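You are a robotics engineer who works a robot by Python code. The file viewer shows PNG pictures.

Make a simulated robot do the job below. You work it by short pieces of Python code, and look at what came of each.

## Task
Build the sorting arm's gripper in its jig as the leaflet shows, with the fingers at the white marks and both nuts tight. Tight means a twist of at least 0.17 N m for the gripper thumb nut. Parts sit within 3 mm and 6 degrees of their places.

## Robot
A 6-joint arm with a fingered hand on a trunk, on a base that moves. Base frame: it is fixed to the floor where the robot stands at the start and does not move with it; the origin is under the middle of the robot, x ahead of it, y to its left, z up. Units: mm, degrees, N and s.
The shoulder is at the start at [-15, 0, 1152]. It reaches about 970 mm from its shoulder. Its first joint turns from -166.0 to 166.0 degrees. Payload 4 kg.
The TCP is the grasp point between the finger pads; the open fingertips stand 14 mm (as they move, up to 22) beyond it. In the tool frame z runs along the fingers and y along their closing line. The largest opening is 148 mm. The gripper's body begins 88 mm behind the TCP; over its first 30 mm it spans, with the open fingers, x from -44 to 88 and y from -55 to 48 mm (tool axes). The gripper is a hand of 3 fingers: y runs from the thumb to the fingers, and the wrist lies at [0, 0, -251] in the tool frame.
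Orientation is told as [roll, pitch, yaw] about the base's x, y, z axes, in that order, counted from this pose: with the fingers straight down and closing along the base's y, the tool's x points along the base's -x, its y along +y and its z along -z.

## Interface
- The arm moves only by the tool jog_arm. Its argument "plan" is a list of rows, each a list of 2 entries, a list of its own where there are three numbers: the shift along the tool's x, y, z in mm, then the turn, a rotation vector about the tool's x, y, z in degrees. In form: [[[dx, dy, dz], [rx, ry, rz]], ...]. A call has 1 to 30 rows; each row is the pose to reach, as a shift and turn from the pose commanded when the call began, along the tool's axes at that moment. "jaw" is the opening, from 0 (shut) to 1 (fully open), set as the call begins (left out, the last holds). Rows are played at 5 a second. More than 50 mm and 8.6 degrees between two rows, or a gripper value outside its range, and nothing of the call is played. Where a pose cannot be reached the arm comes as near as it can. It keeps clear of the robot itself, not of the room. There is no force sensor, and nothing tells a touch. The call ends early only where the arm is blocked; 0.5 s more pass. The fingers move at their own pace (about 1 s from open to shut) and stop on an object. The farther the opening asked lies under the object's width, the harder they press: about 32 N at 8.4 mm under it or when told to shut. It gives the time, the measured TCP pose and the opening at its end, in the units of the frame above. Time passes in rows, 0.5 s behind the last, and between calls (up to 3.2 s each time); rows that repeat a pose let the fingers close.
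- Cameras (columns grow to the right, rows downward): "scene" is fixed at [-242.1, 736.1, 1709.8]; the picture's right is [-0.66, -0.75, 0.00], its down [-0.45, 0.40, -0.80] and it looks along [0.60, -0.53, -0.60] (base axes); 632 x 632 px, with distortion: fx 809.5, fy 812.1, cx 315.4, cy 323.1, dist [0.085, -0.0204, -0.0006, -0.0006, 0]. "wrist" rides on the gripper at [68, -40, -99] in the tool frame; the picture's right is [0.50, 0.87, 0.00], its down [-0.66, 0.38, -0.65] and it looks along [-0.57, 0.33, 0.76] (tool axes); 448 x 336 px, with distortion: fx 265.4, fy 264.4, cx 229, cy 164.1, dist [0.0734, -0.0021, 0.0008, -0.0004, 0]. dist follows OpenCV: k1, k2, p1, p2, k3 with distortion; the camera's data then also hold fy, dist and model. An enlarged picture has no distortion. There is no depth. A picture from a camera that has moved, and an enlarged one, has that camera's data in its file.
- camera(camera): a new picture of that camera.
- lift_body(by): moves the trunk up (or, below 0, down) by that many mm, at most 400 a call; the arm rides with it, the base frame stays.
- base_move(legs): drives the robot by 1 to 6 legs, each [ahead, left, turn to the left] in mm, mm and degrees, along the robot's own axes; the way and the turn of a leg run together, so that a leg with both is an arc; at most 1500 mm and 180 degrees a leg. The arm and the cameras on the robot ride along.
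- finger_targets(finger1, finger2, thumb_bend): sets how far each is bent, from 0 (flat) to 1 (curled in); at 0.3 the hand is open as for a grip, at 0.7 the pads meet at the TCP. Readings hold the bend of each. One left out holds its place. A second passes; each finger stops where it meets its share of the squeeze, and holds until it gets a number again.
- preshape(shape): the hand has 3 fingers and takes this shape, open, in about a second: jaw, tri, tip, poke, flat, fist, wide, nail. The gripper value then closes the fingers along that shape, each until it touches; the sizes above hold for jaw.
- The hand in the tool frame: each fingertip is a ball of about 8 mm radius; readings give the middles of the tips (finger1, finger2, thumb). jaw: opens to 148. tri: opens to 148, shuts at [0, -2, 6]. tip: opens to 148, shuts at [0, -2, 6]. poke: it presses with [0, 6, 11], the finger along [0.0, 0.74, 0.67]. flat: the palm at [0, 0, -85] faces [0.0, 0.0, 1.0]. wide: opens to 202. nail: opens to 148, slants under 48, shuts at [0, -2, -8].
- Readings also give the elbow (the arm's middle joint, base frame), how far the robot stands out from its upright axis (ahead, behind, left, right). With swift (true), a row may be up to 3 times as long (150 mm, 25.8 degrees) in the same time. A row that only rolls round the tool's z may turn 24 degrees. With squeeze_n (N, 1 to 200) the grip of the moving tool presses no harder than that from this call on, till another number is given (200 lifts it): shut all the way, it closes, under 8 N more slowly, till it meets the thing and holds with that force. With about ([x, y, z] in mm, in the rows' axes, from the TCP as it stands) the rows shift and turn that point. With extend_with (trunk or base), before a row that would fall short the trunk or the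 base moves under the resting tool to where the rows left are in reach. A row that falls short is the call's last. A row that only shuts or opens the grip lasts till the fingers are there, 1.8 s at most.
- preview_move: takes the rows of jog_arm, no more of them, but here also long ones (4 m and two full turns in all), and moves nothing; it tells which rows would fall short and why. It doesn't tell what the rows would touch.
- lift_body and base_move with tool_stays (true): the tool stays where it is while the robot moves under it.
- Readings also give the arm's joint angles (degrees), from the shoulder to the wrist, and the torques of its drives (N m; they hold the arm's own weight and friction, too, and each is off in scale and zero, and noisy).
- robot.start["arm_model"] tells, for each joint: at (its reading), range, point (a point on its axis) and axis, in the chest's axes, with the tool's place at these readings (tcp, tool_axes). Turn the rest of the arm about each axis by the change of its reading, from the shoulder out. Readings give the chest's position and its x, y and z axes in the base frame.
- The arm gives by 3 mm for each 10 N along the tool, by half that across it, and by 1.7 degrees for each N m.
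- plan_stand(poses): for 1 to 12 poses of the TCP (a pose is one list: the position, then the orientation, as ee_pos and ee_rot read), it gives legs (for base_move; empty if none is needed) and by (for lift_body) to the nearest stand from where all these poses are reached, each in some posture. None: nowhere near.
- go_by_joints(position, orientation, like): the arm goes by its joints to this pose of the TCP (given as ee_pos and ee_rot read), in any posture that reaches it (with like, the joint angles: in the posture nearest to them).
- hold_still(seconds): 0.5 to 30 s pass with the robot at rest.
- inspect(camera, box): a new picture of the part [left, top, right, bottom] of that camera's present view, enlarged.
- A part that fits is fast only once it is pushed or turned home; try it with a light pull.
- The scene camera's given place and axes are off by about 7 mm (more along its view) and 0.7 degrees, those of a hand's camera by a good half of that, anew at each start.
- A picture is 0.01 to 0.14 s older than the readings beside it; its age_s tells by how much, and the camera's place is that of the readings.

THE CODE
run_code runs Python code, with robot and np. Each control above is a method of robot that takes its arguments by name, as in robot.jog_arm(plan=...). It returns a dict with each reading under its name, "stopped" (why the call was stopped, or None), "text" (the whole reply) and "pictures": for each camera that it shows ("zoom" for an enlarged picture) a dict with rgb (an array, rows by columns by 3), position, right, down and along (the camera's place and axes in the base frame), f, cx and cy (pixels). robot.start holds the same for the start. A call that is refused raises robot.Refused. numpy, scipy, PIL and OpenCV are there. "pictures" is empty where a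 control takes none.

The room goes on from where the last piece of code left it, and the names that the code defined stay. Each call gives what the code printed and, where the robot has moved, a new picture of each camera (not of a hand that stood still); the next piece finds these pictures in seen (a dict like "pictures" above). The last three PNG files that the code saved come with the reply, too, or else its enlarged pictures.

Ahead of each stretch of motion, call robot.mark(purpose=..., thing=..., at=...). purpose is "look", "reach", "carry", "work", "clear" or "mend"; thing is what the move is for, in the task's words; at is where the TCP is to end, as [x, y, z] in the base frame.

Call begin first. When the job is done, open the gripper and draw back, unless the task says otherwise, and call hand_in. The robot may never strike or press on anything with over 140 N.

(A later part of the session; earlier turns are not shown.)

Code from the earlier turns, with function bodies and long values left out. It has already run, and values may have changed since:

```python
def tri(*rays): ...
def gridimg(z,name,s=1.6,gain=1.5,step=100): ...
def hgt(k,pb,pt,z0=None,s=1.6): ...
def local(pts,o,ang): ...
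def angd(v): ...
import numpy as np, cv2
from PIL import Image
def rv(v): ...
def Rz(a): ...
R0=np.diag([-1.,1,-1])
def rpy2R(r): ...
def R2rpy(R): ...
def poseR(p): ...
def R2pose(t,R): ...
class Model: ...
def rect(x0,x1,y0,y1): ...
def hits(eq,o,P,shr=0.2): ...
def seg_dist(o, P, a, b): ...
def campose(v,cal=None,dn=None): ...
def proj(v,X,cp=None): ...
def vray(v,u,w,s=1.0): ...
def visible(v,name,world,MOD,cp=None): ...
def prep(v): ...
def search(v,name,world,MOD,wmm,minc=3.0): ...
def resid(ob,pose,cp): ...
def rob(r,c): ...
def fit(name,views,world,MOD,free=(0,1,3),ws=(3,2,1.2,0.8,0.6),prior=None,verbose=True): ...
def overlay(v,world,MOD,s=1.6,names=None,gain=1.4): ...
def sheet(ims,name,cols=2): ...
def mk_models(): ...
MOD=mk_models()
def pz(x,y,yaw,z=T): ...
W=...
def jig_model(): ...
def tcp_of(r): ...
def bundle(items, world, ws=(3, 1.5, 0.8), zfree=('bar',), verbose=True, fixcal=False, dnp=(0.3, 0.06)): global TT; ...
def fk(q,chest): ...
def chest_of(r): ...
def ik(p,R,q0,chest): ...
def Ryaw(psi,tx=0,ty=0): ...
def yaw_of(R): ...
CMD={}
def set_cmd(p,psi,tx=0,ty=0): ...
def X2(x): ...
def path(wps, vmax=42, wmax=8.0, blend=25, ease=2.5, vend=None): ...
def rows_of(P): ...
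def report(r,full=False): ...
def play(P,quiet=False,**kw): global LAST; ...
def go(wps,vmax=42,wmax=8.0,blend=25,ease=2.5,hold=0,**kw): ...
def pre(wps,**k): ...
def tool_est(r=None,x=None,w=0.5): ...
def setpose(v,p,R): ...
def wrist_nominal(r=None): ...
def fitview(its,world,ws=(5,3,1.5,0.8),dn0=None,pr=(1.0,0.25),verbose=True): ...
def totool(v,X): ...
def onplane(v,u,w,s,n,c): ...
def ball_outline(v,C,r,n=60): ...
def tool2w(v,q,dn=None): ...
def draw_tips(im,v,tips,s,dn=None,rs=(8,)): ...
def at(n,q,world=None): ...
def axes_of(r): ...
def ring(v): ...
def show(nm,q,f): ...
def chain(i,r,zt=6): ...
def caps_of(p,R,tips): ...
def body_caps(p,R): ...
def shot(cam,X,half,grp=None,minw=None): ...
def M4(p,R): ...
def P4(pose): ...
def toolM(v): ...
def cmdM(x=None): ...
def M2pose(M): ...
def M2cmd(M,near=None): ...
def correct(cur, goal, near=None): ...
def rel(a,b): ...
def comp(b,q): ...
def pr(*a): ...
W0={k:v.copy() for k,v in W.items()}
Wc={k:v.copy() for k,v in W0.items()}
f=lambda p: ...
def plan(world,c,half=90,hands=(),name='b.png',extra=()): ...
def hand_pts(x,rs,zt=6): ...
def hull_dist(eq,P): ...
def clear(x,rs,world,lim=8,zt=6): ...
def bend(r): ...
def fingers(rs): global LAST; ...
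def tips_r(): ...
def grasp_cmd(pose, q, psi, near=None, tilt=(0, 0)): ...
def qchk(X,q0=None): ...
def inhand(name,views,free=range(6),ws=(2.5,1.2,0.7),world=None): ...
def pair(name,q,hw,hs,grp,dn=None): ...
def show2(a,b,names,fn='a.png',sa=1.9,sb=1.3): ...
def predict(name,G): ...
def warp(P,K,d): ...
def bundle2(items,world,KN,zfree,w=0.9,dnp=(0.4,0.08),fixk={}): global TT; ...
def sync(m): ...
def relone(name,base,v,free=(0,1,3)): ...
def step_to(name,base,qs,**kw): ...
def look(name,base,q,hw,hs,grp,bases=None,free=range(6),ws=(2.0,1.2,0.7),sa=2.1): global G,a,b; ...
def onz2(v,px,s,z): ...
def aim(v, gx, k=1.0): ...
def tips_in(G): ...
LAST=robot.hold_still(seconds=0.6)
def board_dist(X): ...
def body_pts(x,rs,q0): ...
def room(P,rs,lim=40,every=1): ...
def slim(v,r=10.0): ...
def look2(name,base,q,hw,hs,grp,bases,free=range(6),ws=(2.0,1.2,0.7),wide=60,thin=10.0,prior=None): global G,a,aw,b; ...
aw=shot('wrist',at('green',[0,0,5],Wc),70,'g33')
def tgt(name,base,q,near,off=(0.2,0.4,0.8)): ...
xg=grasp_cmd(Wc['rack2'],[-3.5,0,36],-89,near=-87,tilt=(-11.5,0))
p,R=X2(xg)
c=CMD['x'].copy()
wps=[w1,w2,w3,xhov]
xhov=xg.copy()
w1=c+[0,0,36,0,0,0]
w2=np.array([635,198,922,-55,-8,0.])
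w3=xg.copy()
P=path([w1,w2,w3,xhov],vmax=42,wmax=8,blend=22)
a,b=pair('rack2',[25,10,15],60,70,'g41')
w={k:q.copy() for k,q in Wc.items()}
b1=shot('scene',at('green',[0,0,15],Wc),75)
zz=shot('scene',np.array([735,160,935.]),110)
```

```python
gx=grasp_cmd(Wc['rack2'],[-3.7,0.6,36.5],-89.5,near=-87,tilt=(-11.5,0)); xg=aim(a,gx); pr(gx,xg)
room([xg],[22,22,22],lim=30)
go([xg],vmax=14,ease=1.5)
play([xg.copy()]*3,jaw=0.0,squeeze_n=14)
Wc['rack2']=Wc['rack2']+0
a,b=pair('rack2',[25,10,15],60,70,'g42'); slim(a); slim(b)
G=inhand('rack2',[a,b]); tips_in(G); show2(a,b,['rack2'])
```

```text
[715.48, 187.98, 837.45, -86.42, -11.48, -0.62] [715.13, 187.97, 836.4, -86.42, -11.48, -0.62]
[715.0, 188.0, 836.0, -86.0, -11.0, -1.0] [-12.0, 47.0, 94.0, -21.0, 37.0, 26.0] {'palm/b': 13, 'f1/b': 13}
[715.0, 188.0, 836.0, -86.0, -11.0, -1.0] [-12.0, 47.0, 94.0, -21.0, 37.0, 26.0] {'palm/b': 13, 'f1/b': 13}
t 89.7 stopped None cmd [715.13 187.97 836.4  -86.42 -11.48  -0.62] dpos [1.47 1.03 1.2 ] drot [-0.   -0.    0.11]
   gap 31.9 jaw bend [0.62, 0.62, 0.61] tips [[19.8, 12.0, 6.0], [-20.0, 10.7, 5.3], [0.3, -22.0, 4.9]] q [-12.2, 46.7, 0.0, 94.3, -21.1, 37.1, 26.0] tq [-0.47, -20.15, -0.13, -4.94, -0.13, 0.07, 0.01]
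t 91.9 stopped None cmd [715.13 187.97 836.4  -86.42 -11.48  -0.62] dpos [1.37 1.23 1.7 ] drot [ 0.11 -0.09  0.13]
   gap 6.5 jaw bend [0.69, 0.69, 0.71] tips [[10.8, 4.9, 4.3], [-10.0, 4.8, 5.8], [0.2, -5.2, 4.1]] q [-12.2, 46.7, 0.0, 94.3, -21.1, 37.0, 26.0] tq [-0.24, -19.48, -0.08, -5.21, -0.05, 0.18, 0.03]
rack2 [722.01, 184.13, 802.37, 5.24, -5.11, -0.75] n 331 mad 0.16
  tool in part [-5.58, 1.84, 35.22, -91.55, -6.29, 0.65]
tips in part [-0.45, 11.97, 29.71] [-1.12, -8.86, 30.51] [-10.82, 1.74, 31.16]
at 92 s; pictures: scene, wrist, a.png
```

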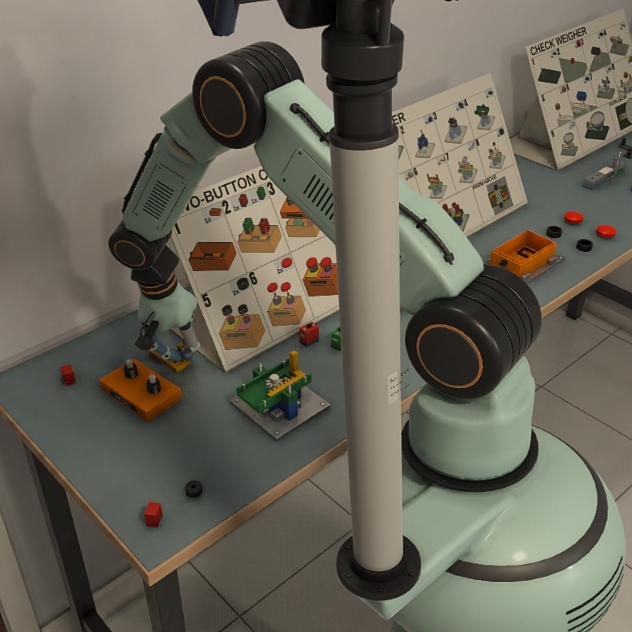

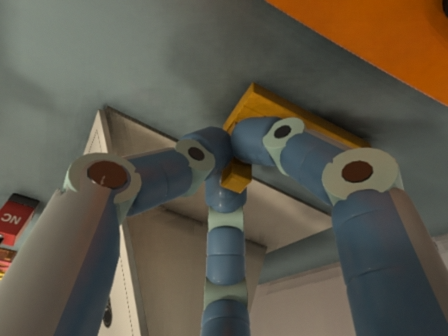

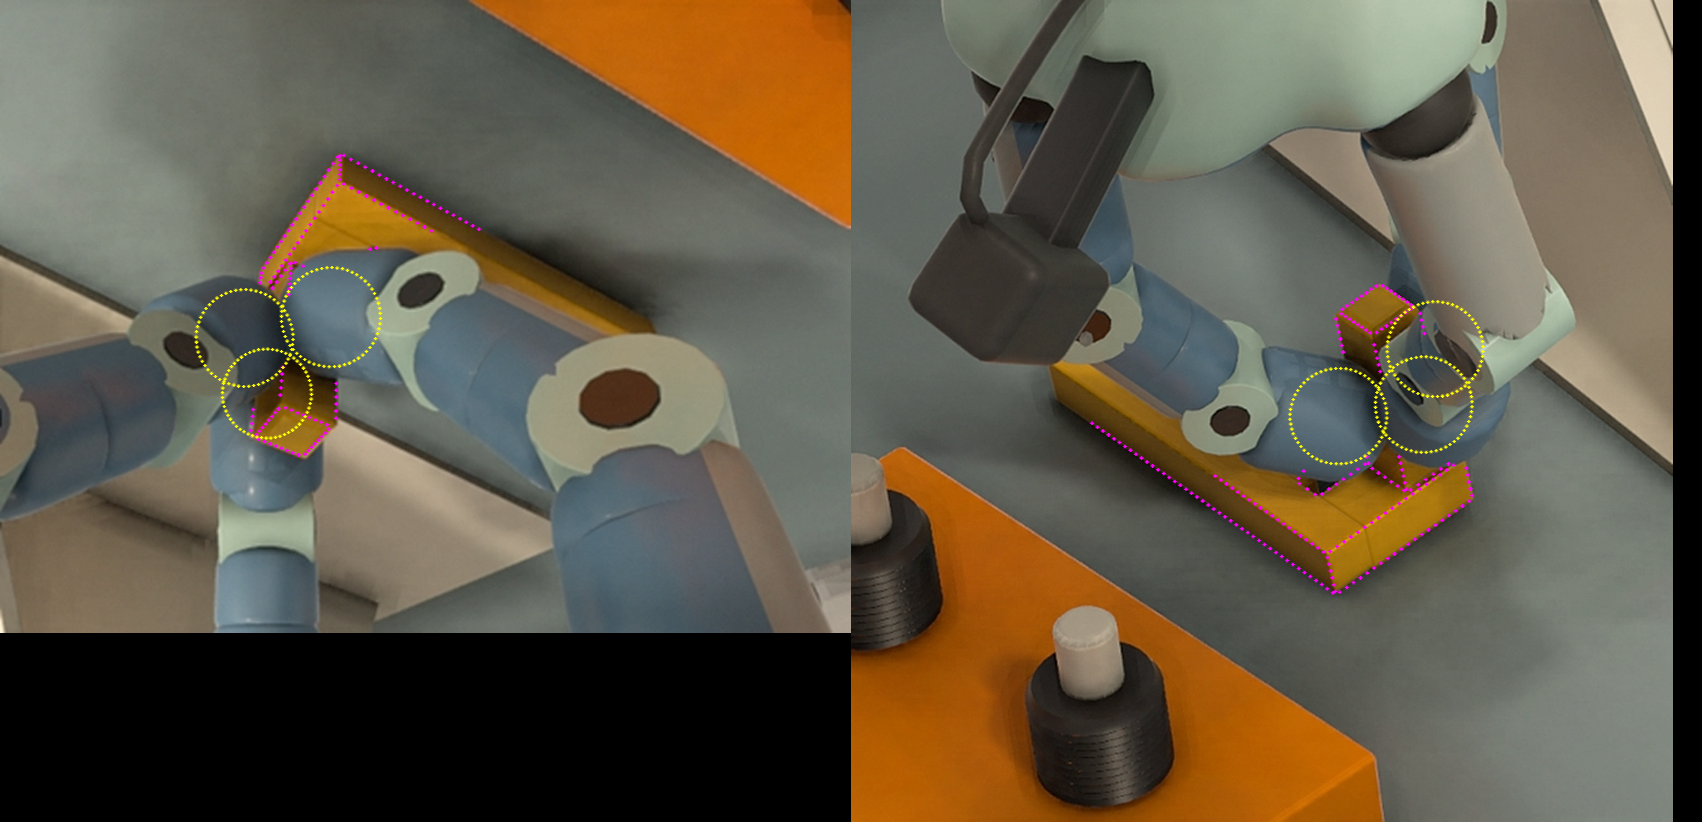

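```python
c=CMD['x'].copy()
xs=tgt('rack2','green',[-42,0,6.7,0],-179.); xh=tgt('rack2','green',[-42,0,6.7+30,0],-179.); pr(xs,xh)
w1=c+[-6,14,45,0,0,0]
w2=np.array([625,200,922,-105,-8,4.]); w3=xh.copy(); w3[2]+=6; w3[0]+=3
wps=[w1,w2,w3,xh]
P=path(wps,vmax=40,wmax=8,blend=22); print(len(P))
def corners(x,G,pts): return (np.c_[pts,np.ones(len(pts))]@(M4(*X2(x))@G).T)[:,:3]
RP=np.array([[-8,-8,0],[-8,23.5,0],[72,23.5,0],[72,10.4,0],[72,10.4,9.6]])
for x in P:
    q=corners(x,G,RP); print(np.round(x).tolist(),np.round(q[:4]).astype(int).tolist(),round(board_dist(q).min()))
room(P,[12,11,6],lim=35)
```

```text
[534.66, 183.02, 883.29, -180.96, 0.59, 6.29] [534.66, 183.02, 913.29, -180.96, 0.59, 6.29]
16
[714.0, 192.0, 848.0, -86.0, -11.0, -1.0] [[713, 178, 814], [710, 210, 811], [789, 217, 811], [791, 204, 812]] 50
[708.0, 199.0, 873.0, -87.0, -11.0, -0.0] [[707, 186, 839], [704, 217, 836], [784, 224, 837], [785, 211, 838]] 45
[680.0, 201.0, 896.0, -93.0, -10.0, 1.0] [[677, 189, 861], [678, 220, 859], [758, 219, 859], [757, 205, 860]] 46
[647.0, 201.0, 911.0, -100.0, -9.0, 3.0] [[642, 189, 877], [647, 221, 875], [726, 209, 874], [724, 196, 875]] 52
[627.0, 199.0, 919.0, -108.0, -8.0, 4.0] [[621, 189, 884], [629, 220, 883], [706, 197, 882], [703, 185, 882]] 39
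[614.0, 198.0, 921.0, -115.0, -7.0, 4.0] [[608, 189, 886], [620, 218, 885], [694, 186, 884], [688, 174, 885]] 32
[605.0, 196.0, 921.0, -123.0, -6.0, 5.0] [[597, 188, 886], [614, 215, 886], [682, 174, 885], [675, 163, 886]] 32
[596.0, 194.0, 921.0, -130.0, -5.0, 5.0] [[588, 188, 886], [608, 212, 886], [670, 163, 886], [662, 152, 886]] 36
[588.0, 193.0, 921.0, -138.0, -4.0, 5.0] [[579, 187, 886], [601, 209, 886], [657, 152, 886], [648, 143, 886]] 44
[579.0, 191.0, 921.0, -145.0, -3.0, 5.0] [[570, 187, 885], [595, 206, 885], [643, 141, 886], [632, 134, 886]] 56
[570.0, 189.0, 920.0, -153.0, -3.0, 5.0] [[561, 187, 885], [588, 202, 885], [627, 132, 886], [616, 126, 886]] 69
[562.0, 188.0, 920.0, -160.0, -2.0, 6.0] [[552, 186, 885], [581, 198, 885], [610, 123, 885], [598, 119, 885]] 84
[553.0, 186.0, 920.0, -168.0, -1.0, 6.0] [[543, 186, 884], [574, 194, 885], [593, 116, 885], [580, 113, 885]] 99
[544.0, 184.0, 919.0, -175.0, -0.0, 6.0] [[534, 186, 884], [566, 189, 884], [575, 110, 884], [561, 108, 884]] 114
[538.0, 183.0, 918.0, -180.0, 0.0, 6.0] [[528, 185, 883], [560, 186, 883], [562, 106, 883], [549, 106, 883]] 125
[535.0, 183.0, 913.0, -181.0, 1.0, 6.0] [[525, 185, 878], [556, 186, 878], [557, 106, 878], [544, 106, 878]] 127
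[714.0, 192.0, 848.0, -86.0, -11.0, -1.0] [-13.0, 45.0, 95.0, -21.0, 38.0, 26.0] {'palm/b': 19, 'f1/b': 14}
[708.0, 199.0, 873.0, -87.0, -11.0, -0.0] [-13.0, 42.0, 96.0, -20.0, 40.0, 26.0] {'palm/b': 33, 'f1/b': 13}
[680.0, 201.0, 896.0, -93.0, -10.0, 1.0] [-14.0, 37.0, 102.0, -17.0, 40.0, 31.0] {'f1/b': 26}
[647.0, 201.0, 911.0, -100.0, -9.0, 3.0] [-14.0, 33.0, 107.0, -15.0, 40.0, 36.0] {}
[627.0, 199.0, 919.0, -108.0, -8.0, 4.0] [-14.0, 30.0, 111.0, -13.0, 40.0, 42.0] {}
[614.0, 198.0, 921.0, -115.0, -7.0, 4.0] [-13.0, 29.0, 113.0, -11.0, 39.0, 48.0] {}
[605.0, 196.0, 921.0, -123.0, -6.0, 5.0] [-13.0, 28.0, 115.0, -10.0, 38.0, 54.0] {}
[596.0, 194.0, 921.0, -130.0, -5.0, 5.0] [-12.0, 27.0, 117.0, -9.0, 37.0, 60.0] {}
[588.0, 193.0, 921.0, -138.0, -4.0, 5.0] [-12.0, 26.0, 118.0, -7.0, 36.0, 66.0] {}
[579.0, 191.0, 921.0, -145.0, -3.0, 5.0] [-11.0, 25.0, 120.0, -6.0, 35.0, 72.0] {}
[570.0, 189.0, 920.0, -153.0, -3.0, 5.0] [-11.0, 25.0, 122.0, -5.0, 34.0, 78.0] {}
[562.0, 188.0, 920.0, -160.0, -2.0, 6.0] [-10.0, 24.0, 123.0, -3.0, 33.0, 83.0] {}
[553.0, 186.0, 920.0, -168.0, -1.0, 6.0] [-10.0, 23.0, 125.0, -2.0, 32.0, 89.0] {}
[544.0, 184.0, 919.0, -175.0, -0.0, 6.0] [-9.0, 22.0, 127.0, -0.0, 31.0, 94.0] {}
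[538.0, 183.0, 918.0, -180.0, 0.0, 6.0] [-9.0, 22.0, 128.0, 1.0, 30.0, 98.0] {}
[535.0, 183.0, 913.0, -181.0, 1.0, 6.0] [-9.0, 23.0, 129.0, 1.0, 29.0, 99.0] {}
[535.0, 183.0, 913.0, -181.0, 1.0, 6.0] [-9.0, 23.0, 129.0, 1.0, 29.0, 99.0] {}
at 92 s; pictures: none, as the robot has not moved
```

```python
xh[4]-=2.5; w3[4]-=2.5
robot.mark(purpose='carry',thing='second rack (finger)',at=[float(v) for v in xs[:3]])
go([w1,w2,w3,xh],vmax=40,wmax=8,blend=22)
predict('rack2',G)
look2('rack2','green',[25,10,15],55,70,'g43',['green','pinion','rack1'],ws=(4,2.5,1.2,0.7))
```

```text
t 95.6 stopped None cmd [ 534.66  183.02  913.29 -180.96   -1.91    6.29] dpos [-0.96 -0.52  0.61] drot [0.23 0.04 0.15]
   gap 6.1 jaw bend [0.69, 0.68, 0.72] tips [[9.3, 4.0, 4.3], [-10.6, 5.2, 5.2], [0.2, -5.2, 4.1]] q [-10.3, 22.4, 0.0, 128.1, -3.0, 30.4, 104.0] tq [-0.39, -13.16, 0.02, -4.12, 0.03, 0.25, -0.05]
view offset [0.34, -0.41, 0.06, -0.0, -0.0, 0.02] [('green', 418, 0.17), ('pinion', 66, 0.24), ('green', 409, 0.18), ('pinion', 63, 0.27)]
rack2 [533.15, 177.18, 880.06, -89.6, 0.25, 0.41] n 295 mad 0.189
  tool in part [-5.31, 1.17, 33.58, -91.29, -5.92, -2.02]
tips in part [-0.94, 9.89, 28.51] [-0.19, -10.02, 29.69] [-10.36, 1.05, 29.29]
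rel [-41.36, 0.07, 37.88, -0.18, -0.4, 0.26]
at 96 s; pictures: scene, wrist, a.png
```

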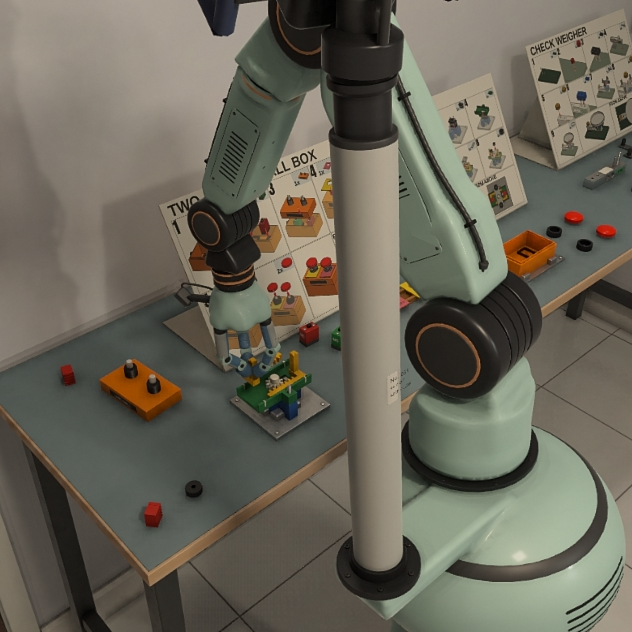

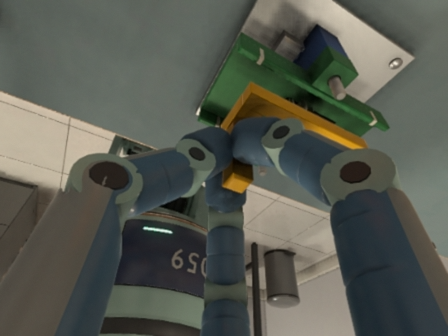

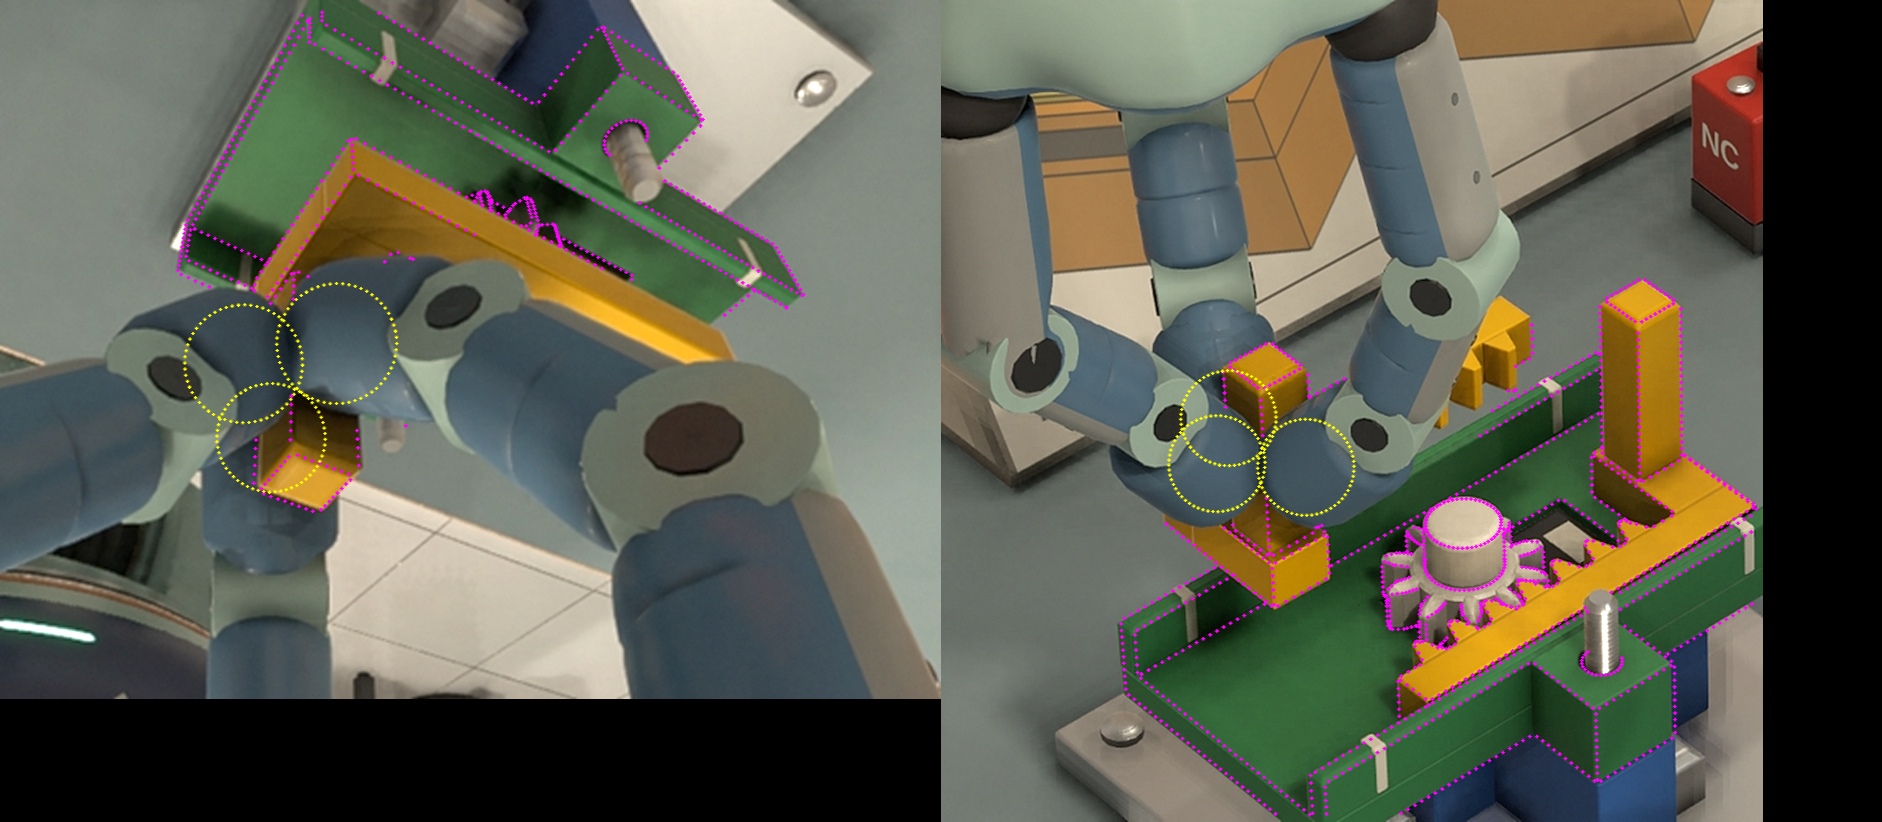

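```python
step_to('rack2','green',[[-42.4,-0.3,19.0,0]],vmax=9)
look2('rack2','green',[25,10,15],55,70,'g44',['green','pinion','rack1'])
```

```text
t 96.6 stopped None cmd [ 534.02  184.2   894.4  -180.8    -2.18    5.88] dpos [-1.12 -0.2   0.6 ] drot [ 0.17  0.15 -0.1 ]
   gap 6.3 jaw bend [0.69, 0.68, 0.71] tips [[9.3, 4.0, 4.3], [-10.6, 5.2, 5.2], [0.2, -5.2, 4.1]] q [-10.7, 25.1, 0.0, 128.4, -4.2, 27.1, 105.5] tq [0.2, -14.18, -0.14, -3.51, 0.1, 0.07, -0.04]
view offset [0.4, -0.46, 0.14, -0.01, 0.02, 0.03] [('green', 381, 0.12), ('green', 391, 0.12)]
rack2 [532.34, 178.38, 860.72, -89.42, -0.3, 0.53] n 294 mad 0.172
  tool in part [-5.06, 1.25, 34.17, -91.38, -5.46, -1.74]
tips in part [-0.7, 10.01, 29.14] [0.02, -9.91, 30.16] [-10.13, 1.18, 29.9]
rel [-42.58, -0.72, 18.54, -0.01, -0.53, -0.3]
at 97 s; pictures: scene, wrist, a.png
```

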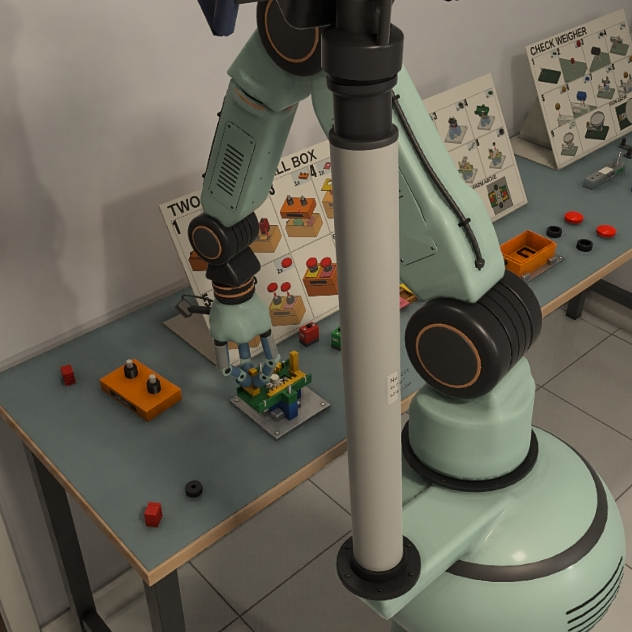

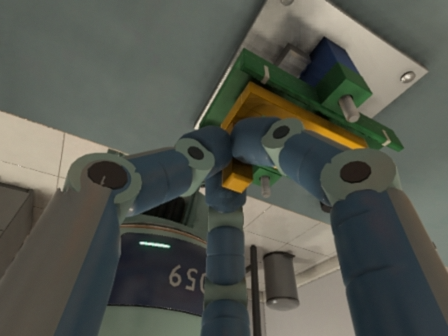

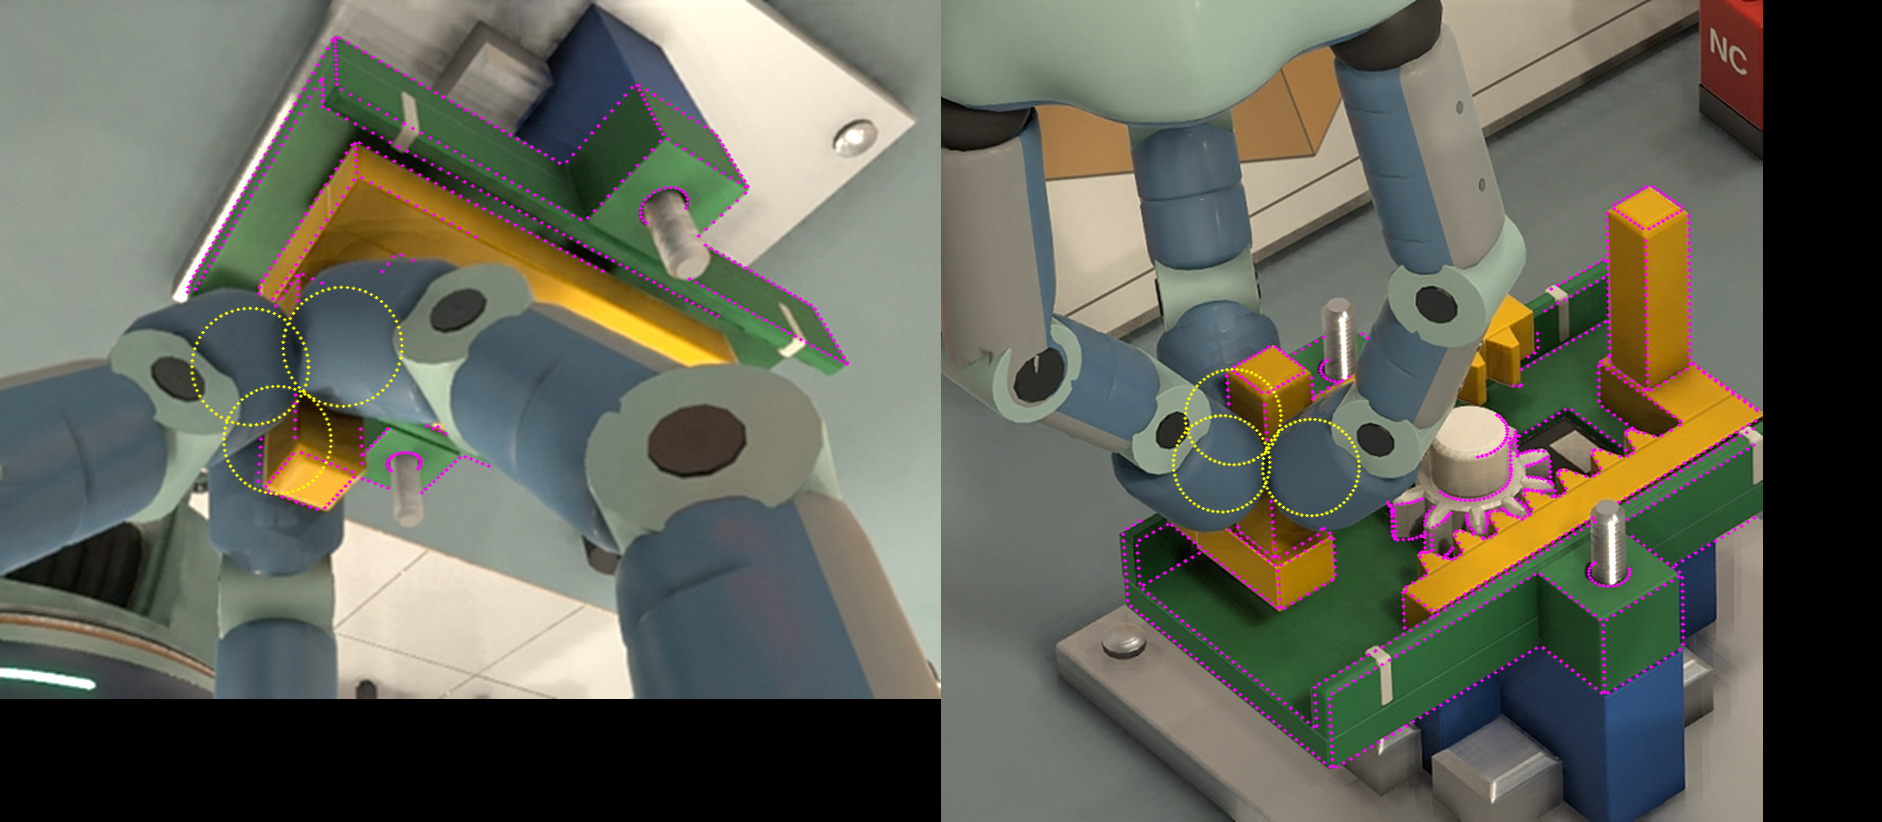

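```python
step_to('rack2','green',[[-42.4,-0.3,17.0,0],[-42.4,-0.3,12.5,0]],vmax=3)
look2('rack2','green',[25,10,15],55,70,'g45',['green','pinion','rack1'])
```

```text
t 97.5 stopped None cmd [ 534.13  183.85  888.41 -180.79   -1.88    5.35] dpos [0.27 0.05 2.39] drot [-0.14 -0.02 -0.11]
   gap 5.3 jaw bend [0.69, 0.68, 0.71] tips [[9.3, 4.0, 4.3], [-10.6, 5.2, 5.2], [-1.3, -5.0, 4.9]] q [-10.7, 25.8, 0.0, 128.7, -4.7, 25.5, 106.0] tq [-0.46, -13.95, 0.02, -3.99, -0.01, 0.03, 0.04]
view offset [0.71, -1.15, -0.71, 0.01, -0.01, 0.03] [('green', 368, 0.16), ('rack1', 12, 0.08), ('green', 388, 0.16), ('rack1', 18, 0.06)]
rack2 [534.31, 177.09, 854.62, -89.69, -0.86, -0.05] n 252 mad 0.184
  tool in part [-5.12, 0.73, 34.35, -91.08, -5.39, -1.06]
tips in part [-0.86, 9.51, 29.28] [-0.04, -10.4, 30.27] [-10.06, -0.94, 29.5]
rel [-41.26, 1.23, 12.44, -0.28, 0.05, -0.86]
at 98 s; pictures: scene, wrist, a.png
```

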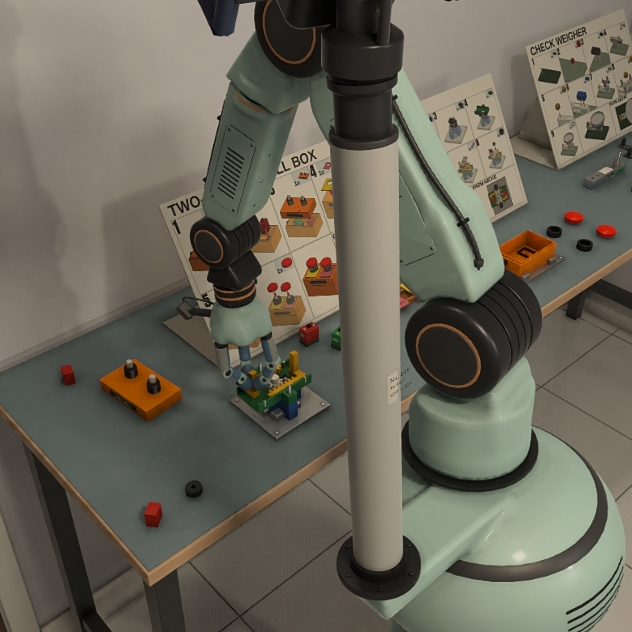

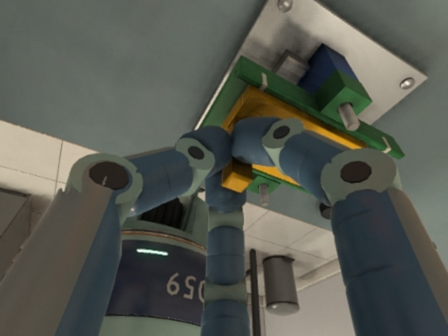

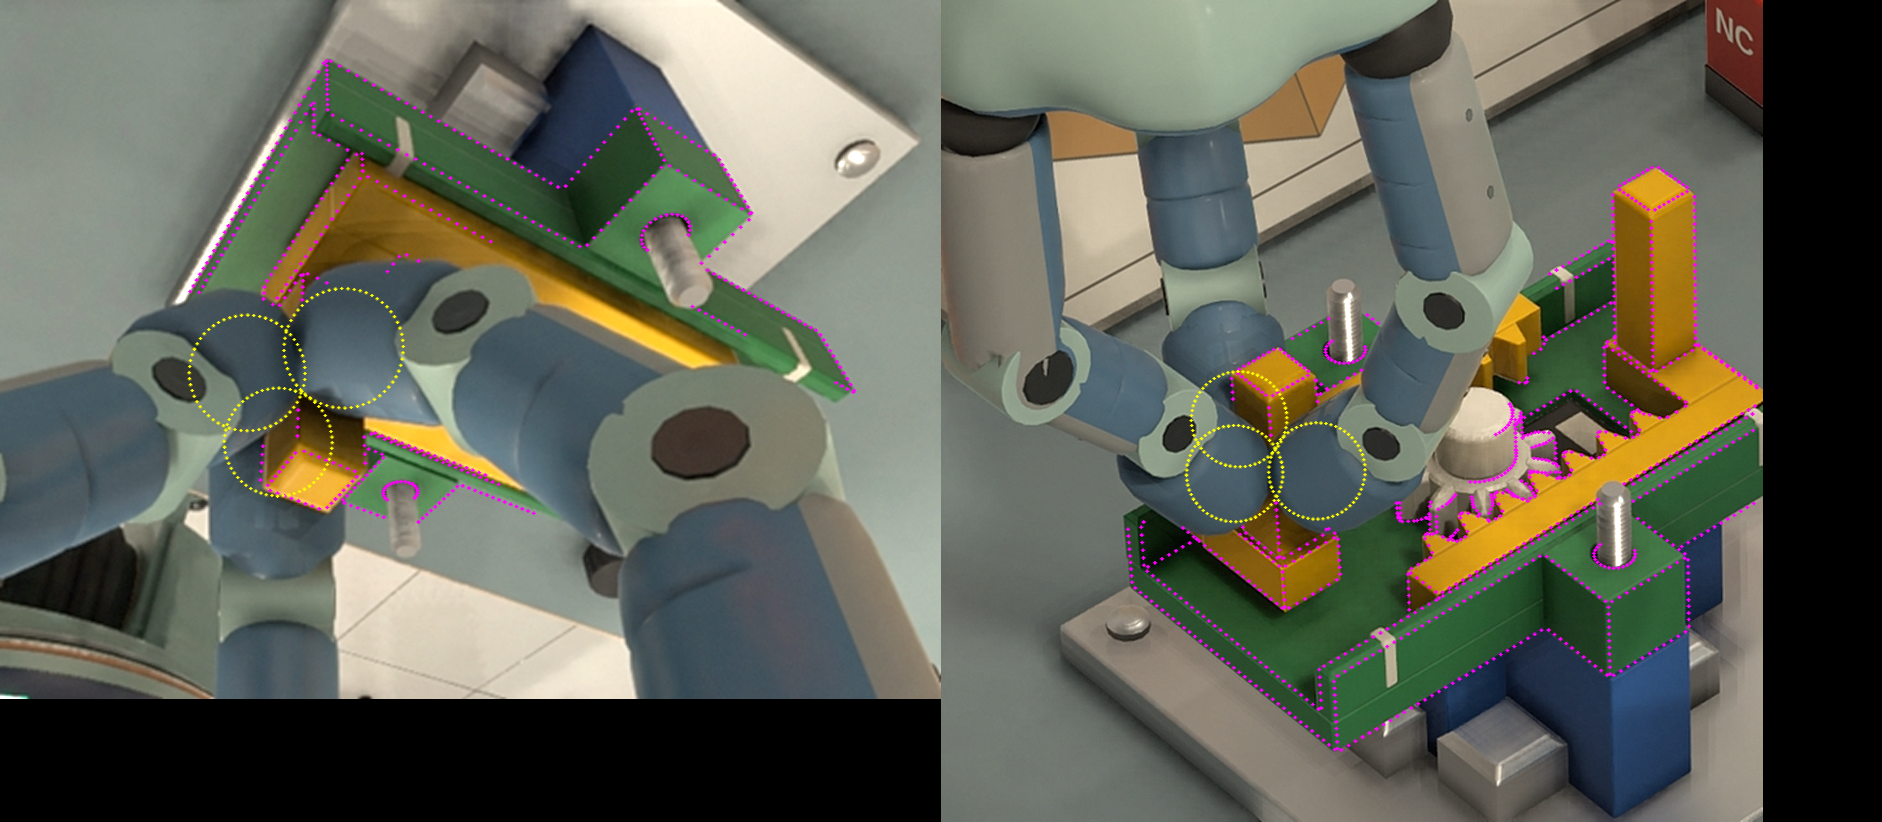

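```python
for v in (aw,a):
    v2=dict(v); v2['grp']='t%d'%id(v); 
    fitview([(v2,['green','jig','blue'])],Wc,ws=(3,2.0,1.2,0.7),pr=(2.0,0.15)); pr(toolM(v2)[:3,3])
print(a.keys())
gridimg(a,'b.png',2.6,gain=1.3,step=5000)
zz=shot('scene',at('green',[-10,10,15],Wc),55); gridimg(zz,'c.png',1.6,gain=1.3,step=5000)
```

```text
view offset [0.8, -0.69, 0.1, -0.11, -0.03, 0.12] [('green', 337, 0.14), ('jig', 242, 0.19), ('blue', 154, 0.1)]
[535.07, 183.19, 889.7]
view offset [0.8, -0.67, 0.14, -0.11, -0.03, 0.14] [('green', 360, 0.15), ('jig', 221, 0.19), ('blue', 155, 0.08)]
[535.07, 183.2, 889.74]
dict_keys(['position', 'right', 'down', 'along', 'f', 'cx', 'cy', 'age_s', 'rgb', 'cam', 'grp', 'tips', 'tcp', 'Rt', 'caps', 'dn', 'lab'])
at 98 s; pictures: b.png, c.png
```

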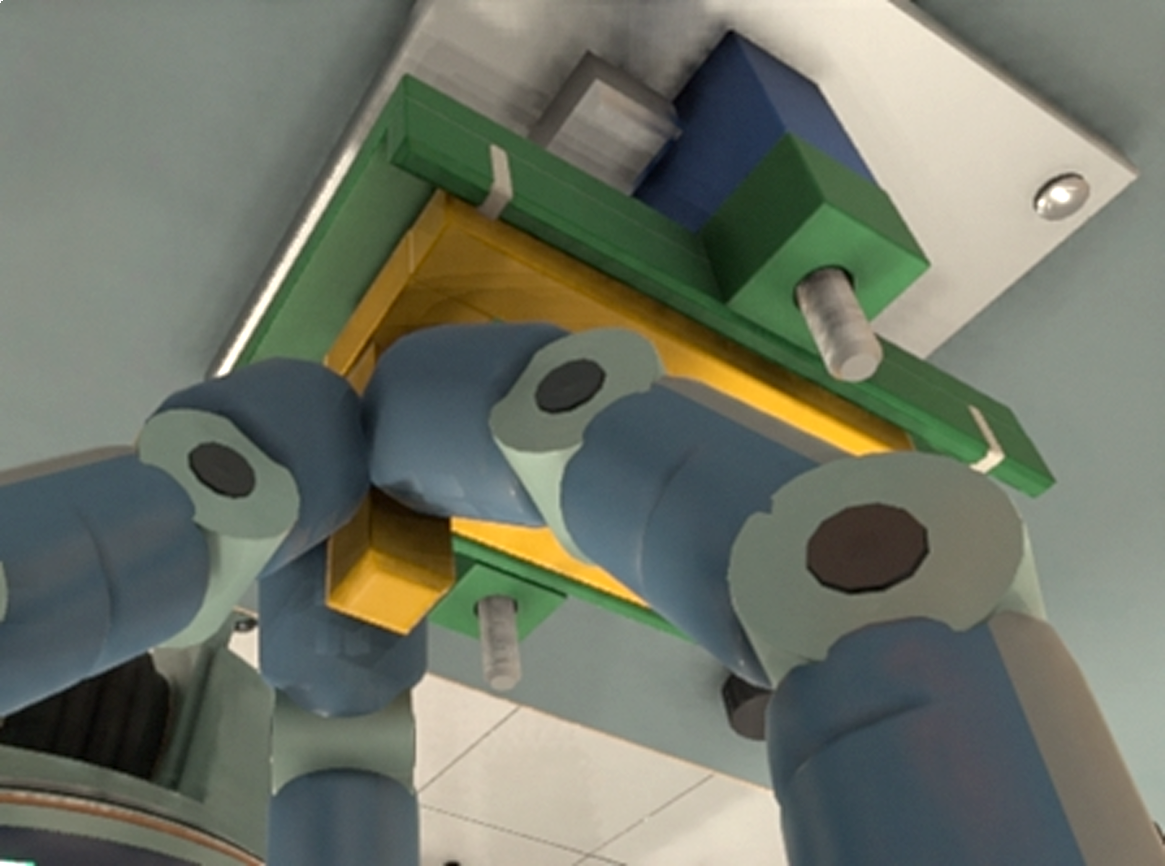

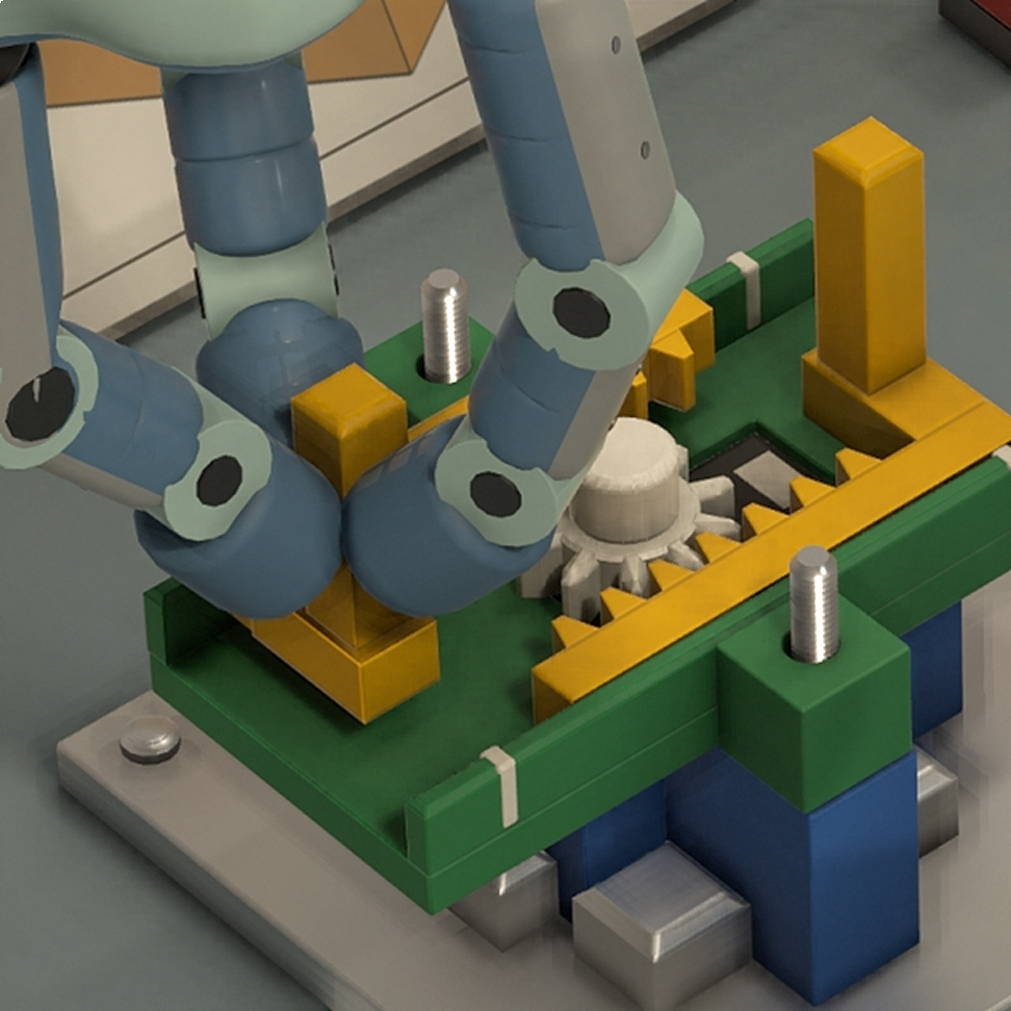

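```python
fitview([(aw,['green','jig','blue']),(a,['green','jig','blue'])],Wc,ws=(3,2.0,1.2,0.7),pr=(2.0,0.15))
pr(toolM(a)[:3,3])
zz['dn']=b.get('dn') if 'dn' in b else None
if zz['dn'] is None: zz.pop('dn')
slim(zz)
Wc['rack2']=M2pose(toolM(a)@G); fit('rack2',[a,b,zz],Wc,MOD,free=range(6),ws=(2,1.2,0.7)); G=np.linalg.inv(toolM(a))@P4(Wc['rack2'])
pr('tool in part',M2pose(np.linalg.inv(G)@M4([0,0,0],R0))); pr('rel',rel(Wc['rack2'],Wc['green']))
show2(a,zz,['rack2','green'],sa=2.2)
```

```text
view offset [0.75, -0.65, 0.09, -0.15, -0.04, 0.18] [('green', 335, 0.14), ('jig', 242, 0.17), ('blue', 156, 0.09), ('green', 359, 0.14), ('jig', 223, 0.17), ('blue', 155, 0.09)]
[535.02, 183.23, 889.69]
rack2 [534.1, 177.24, 854.67, -89.63, -0.96, -0.06] n 390 mad 0.199
tool in part [-5.39, 0.99, 35.11, -91.0, -5.36, -1.12]
rel [-41.41, 1.02, 12.49, -0.22, 0.05, -0.96]
at 98 s; pictures: a.png
```

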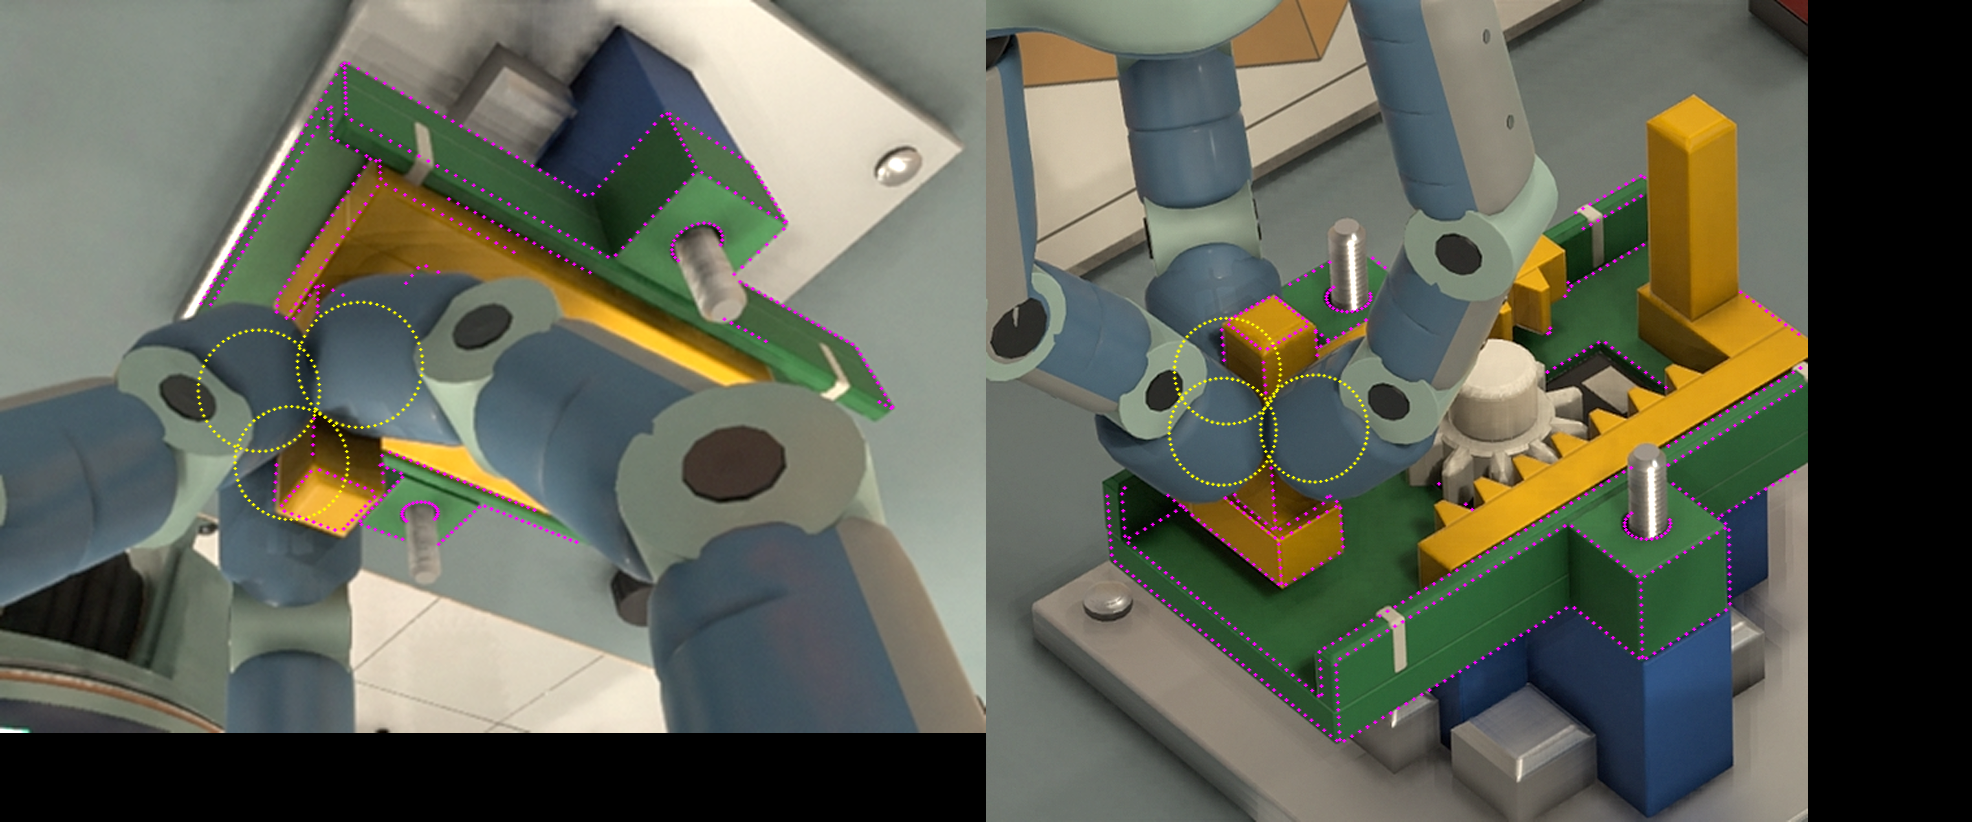

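```python
Gp=np.linalg.inv(P4([-5.06,1.25,34.17,-91.38,-5.46,-1.74])@np.linalg.inv(M4([0,0,0],R0)))
pr('check',M2pose(np.linalg.inv(Gp)@M4([0,0,0],R0)))
G=Gp; Wc['rack2']=M2pose(toolM(a)@G); pr('rel',rel(Wc['rack2'],Wc['green']))
x=CMD['x'].copy(); x[2]-=7.4; x[0]-=0.3; x[1]+=0.2
go([x],vmax=3.5,ease=1.0)
a,b=pair('rack2',[25,10,15],55,70,'g46'); aw=shot('wrist',at('rack2',[25,10,5],Wc),65,'g46'); slim(a); slim(b)
fitview([(aw,['green','jig','blue']),(a,['green','jig','blue'])],Wc,ws=(3,2.0,1.2,0.7),pr=(2.0,0.15))
Wc['rack2']=M2pose(toolM(a)@G); pr('rel pred',rel(Wc['rack2'],Wc['green']))
show2(a,b,['rack2','green'],sa=2.2)
```

```text
check [-5.06, 1.25, 34.17, -91.38, -5.46, -1.74]
rel [-42.14, 0.85, 13.37, 0.13, 0.14, -0.31]
t 98.4 stopped None cmd [ 533.83  184.05  881.01 -180.79   -1.88    5.35] dpos [-0.13  0.95  1.29] drot [-0.14 -0.02 -0.11]
   gap 5.3 jaw bend [0.69, 0.68, 0.71] tips [[9.3, 4.0, 4.3], [-10.6, 5.2, 5.2], [-1.3, -5.0, 4.9]] q [-10.8, 26.8, 0.0, 128.9, -4.9, 24.3, 106.3] tq [-0.48, -14.14, 0.03, -2.94, -0.06, 0.1, -0.01]
view offset [0.14, -1.03, 0.58, -0.1, -0.13, 0.18] [('green', 352, 0.22), ('jig', 262, 0.17), ('blue', 131, 0.1), ('green', 356, 0.22), ('jig', 218, 0.13), ('blue', 133, 0.11)]
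rel pred [-42.46, -0.21, 5.9, 0.14, 0.23, -0.26]
at 98 s; pictures: scene, wrist, a.png
```

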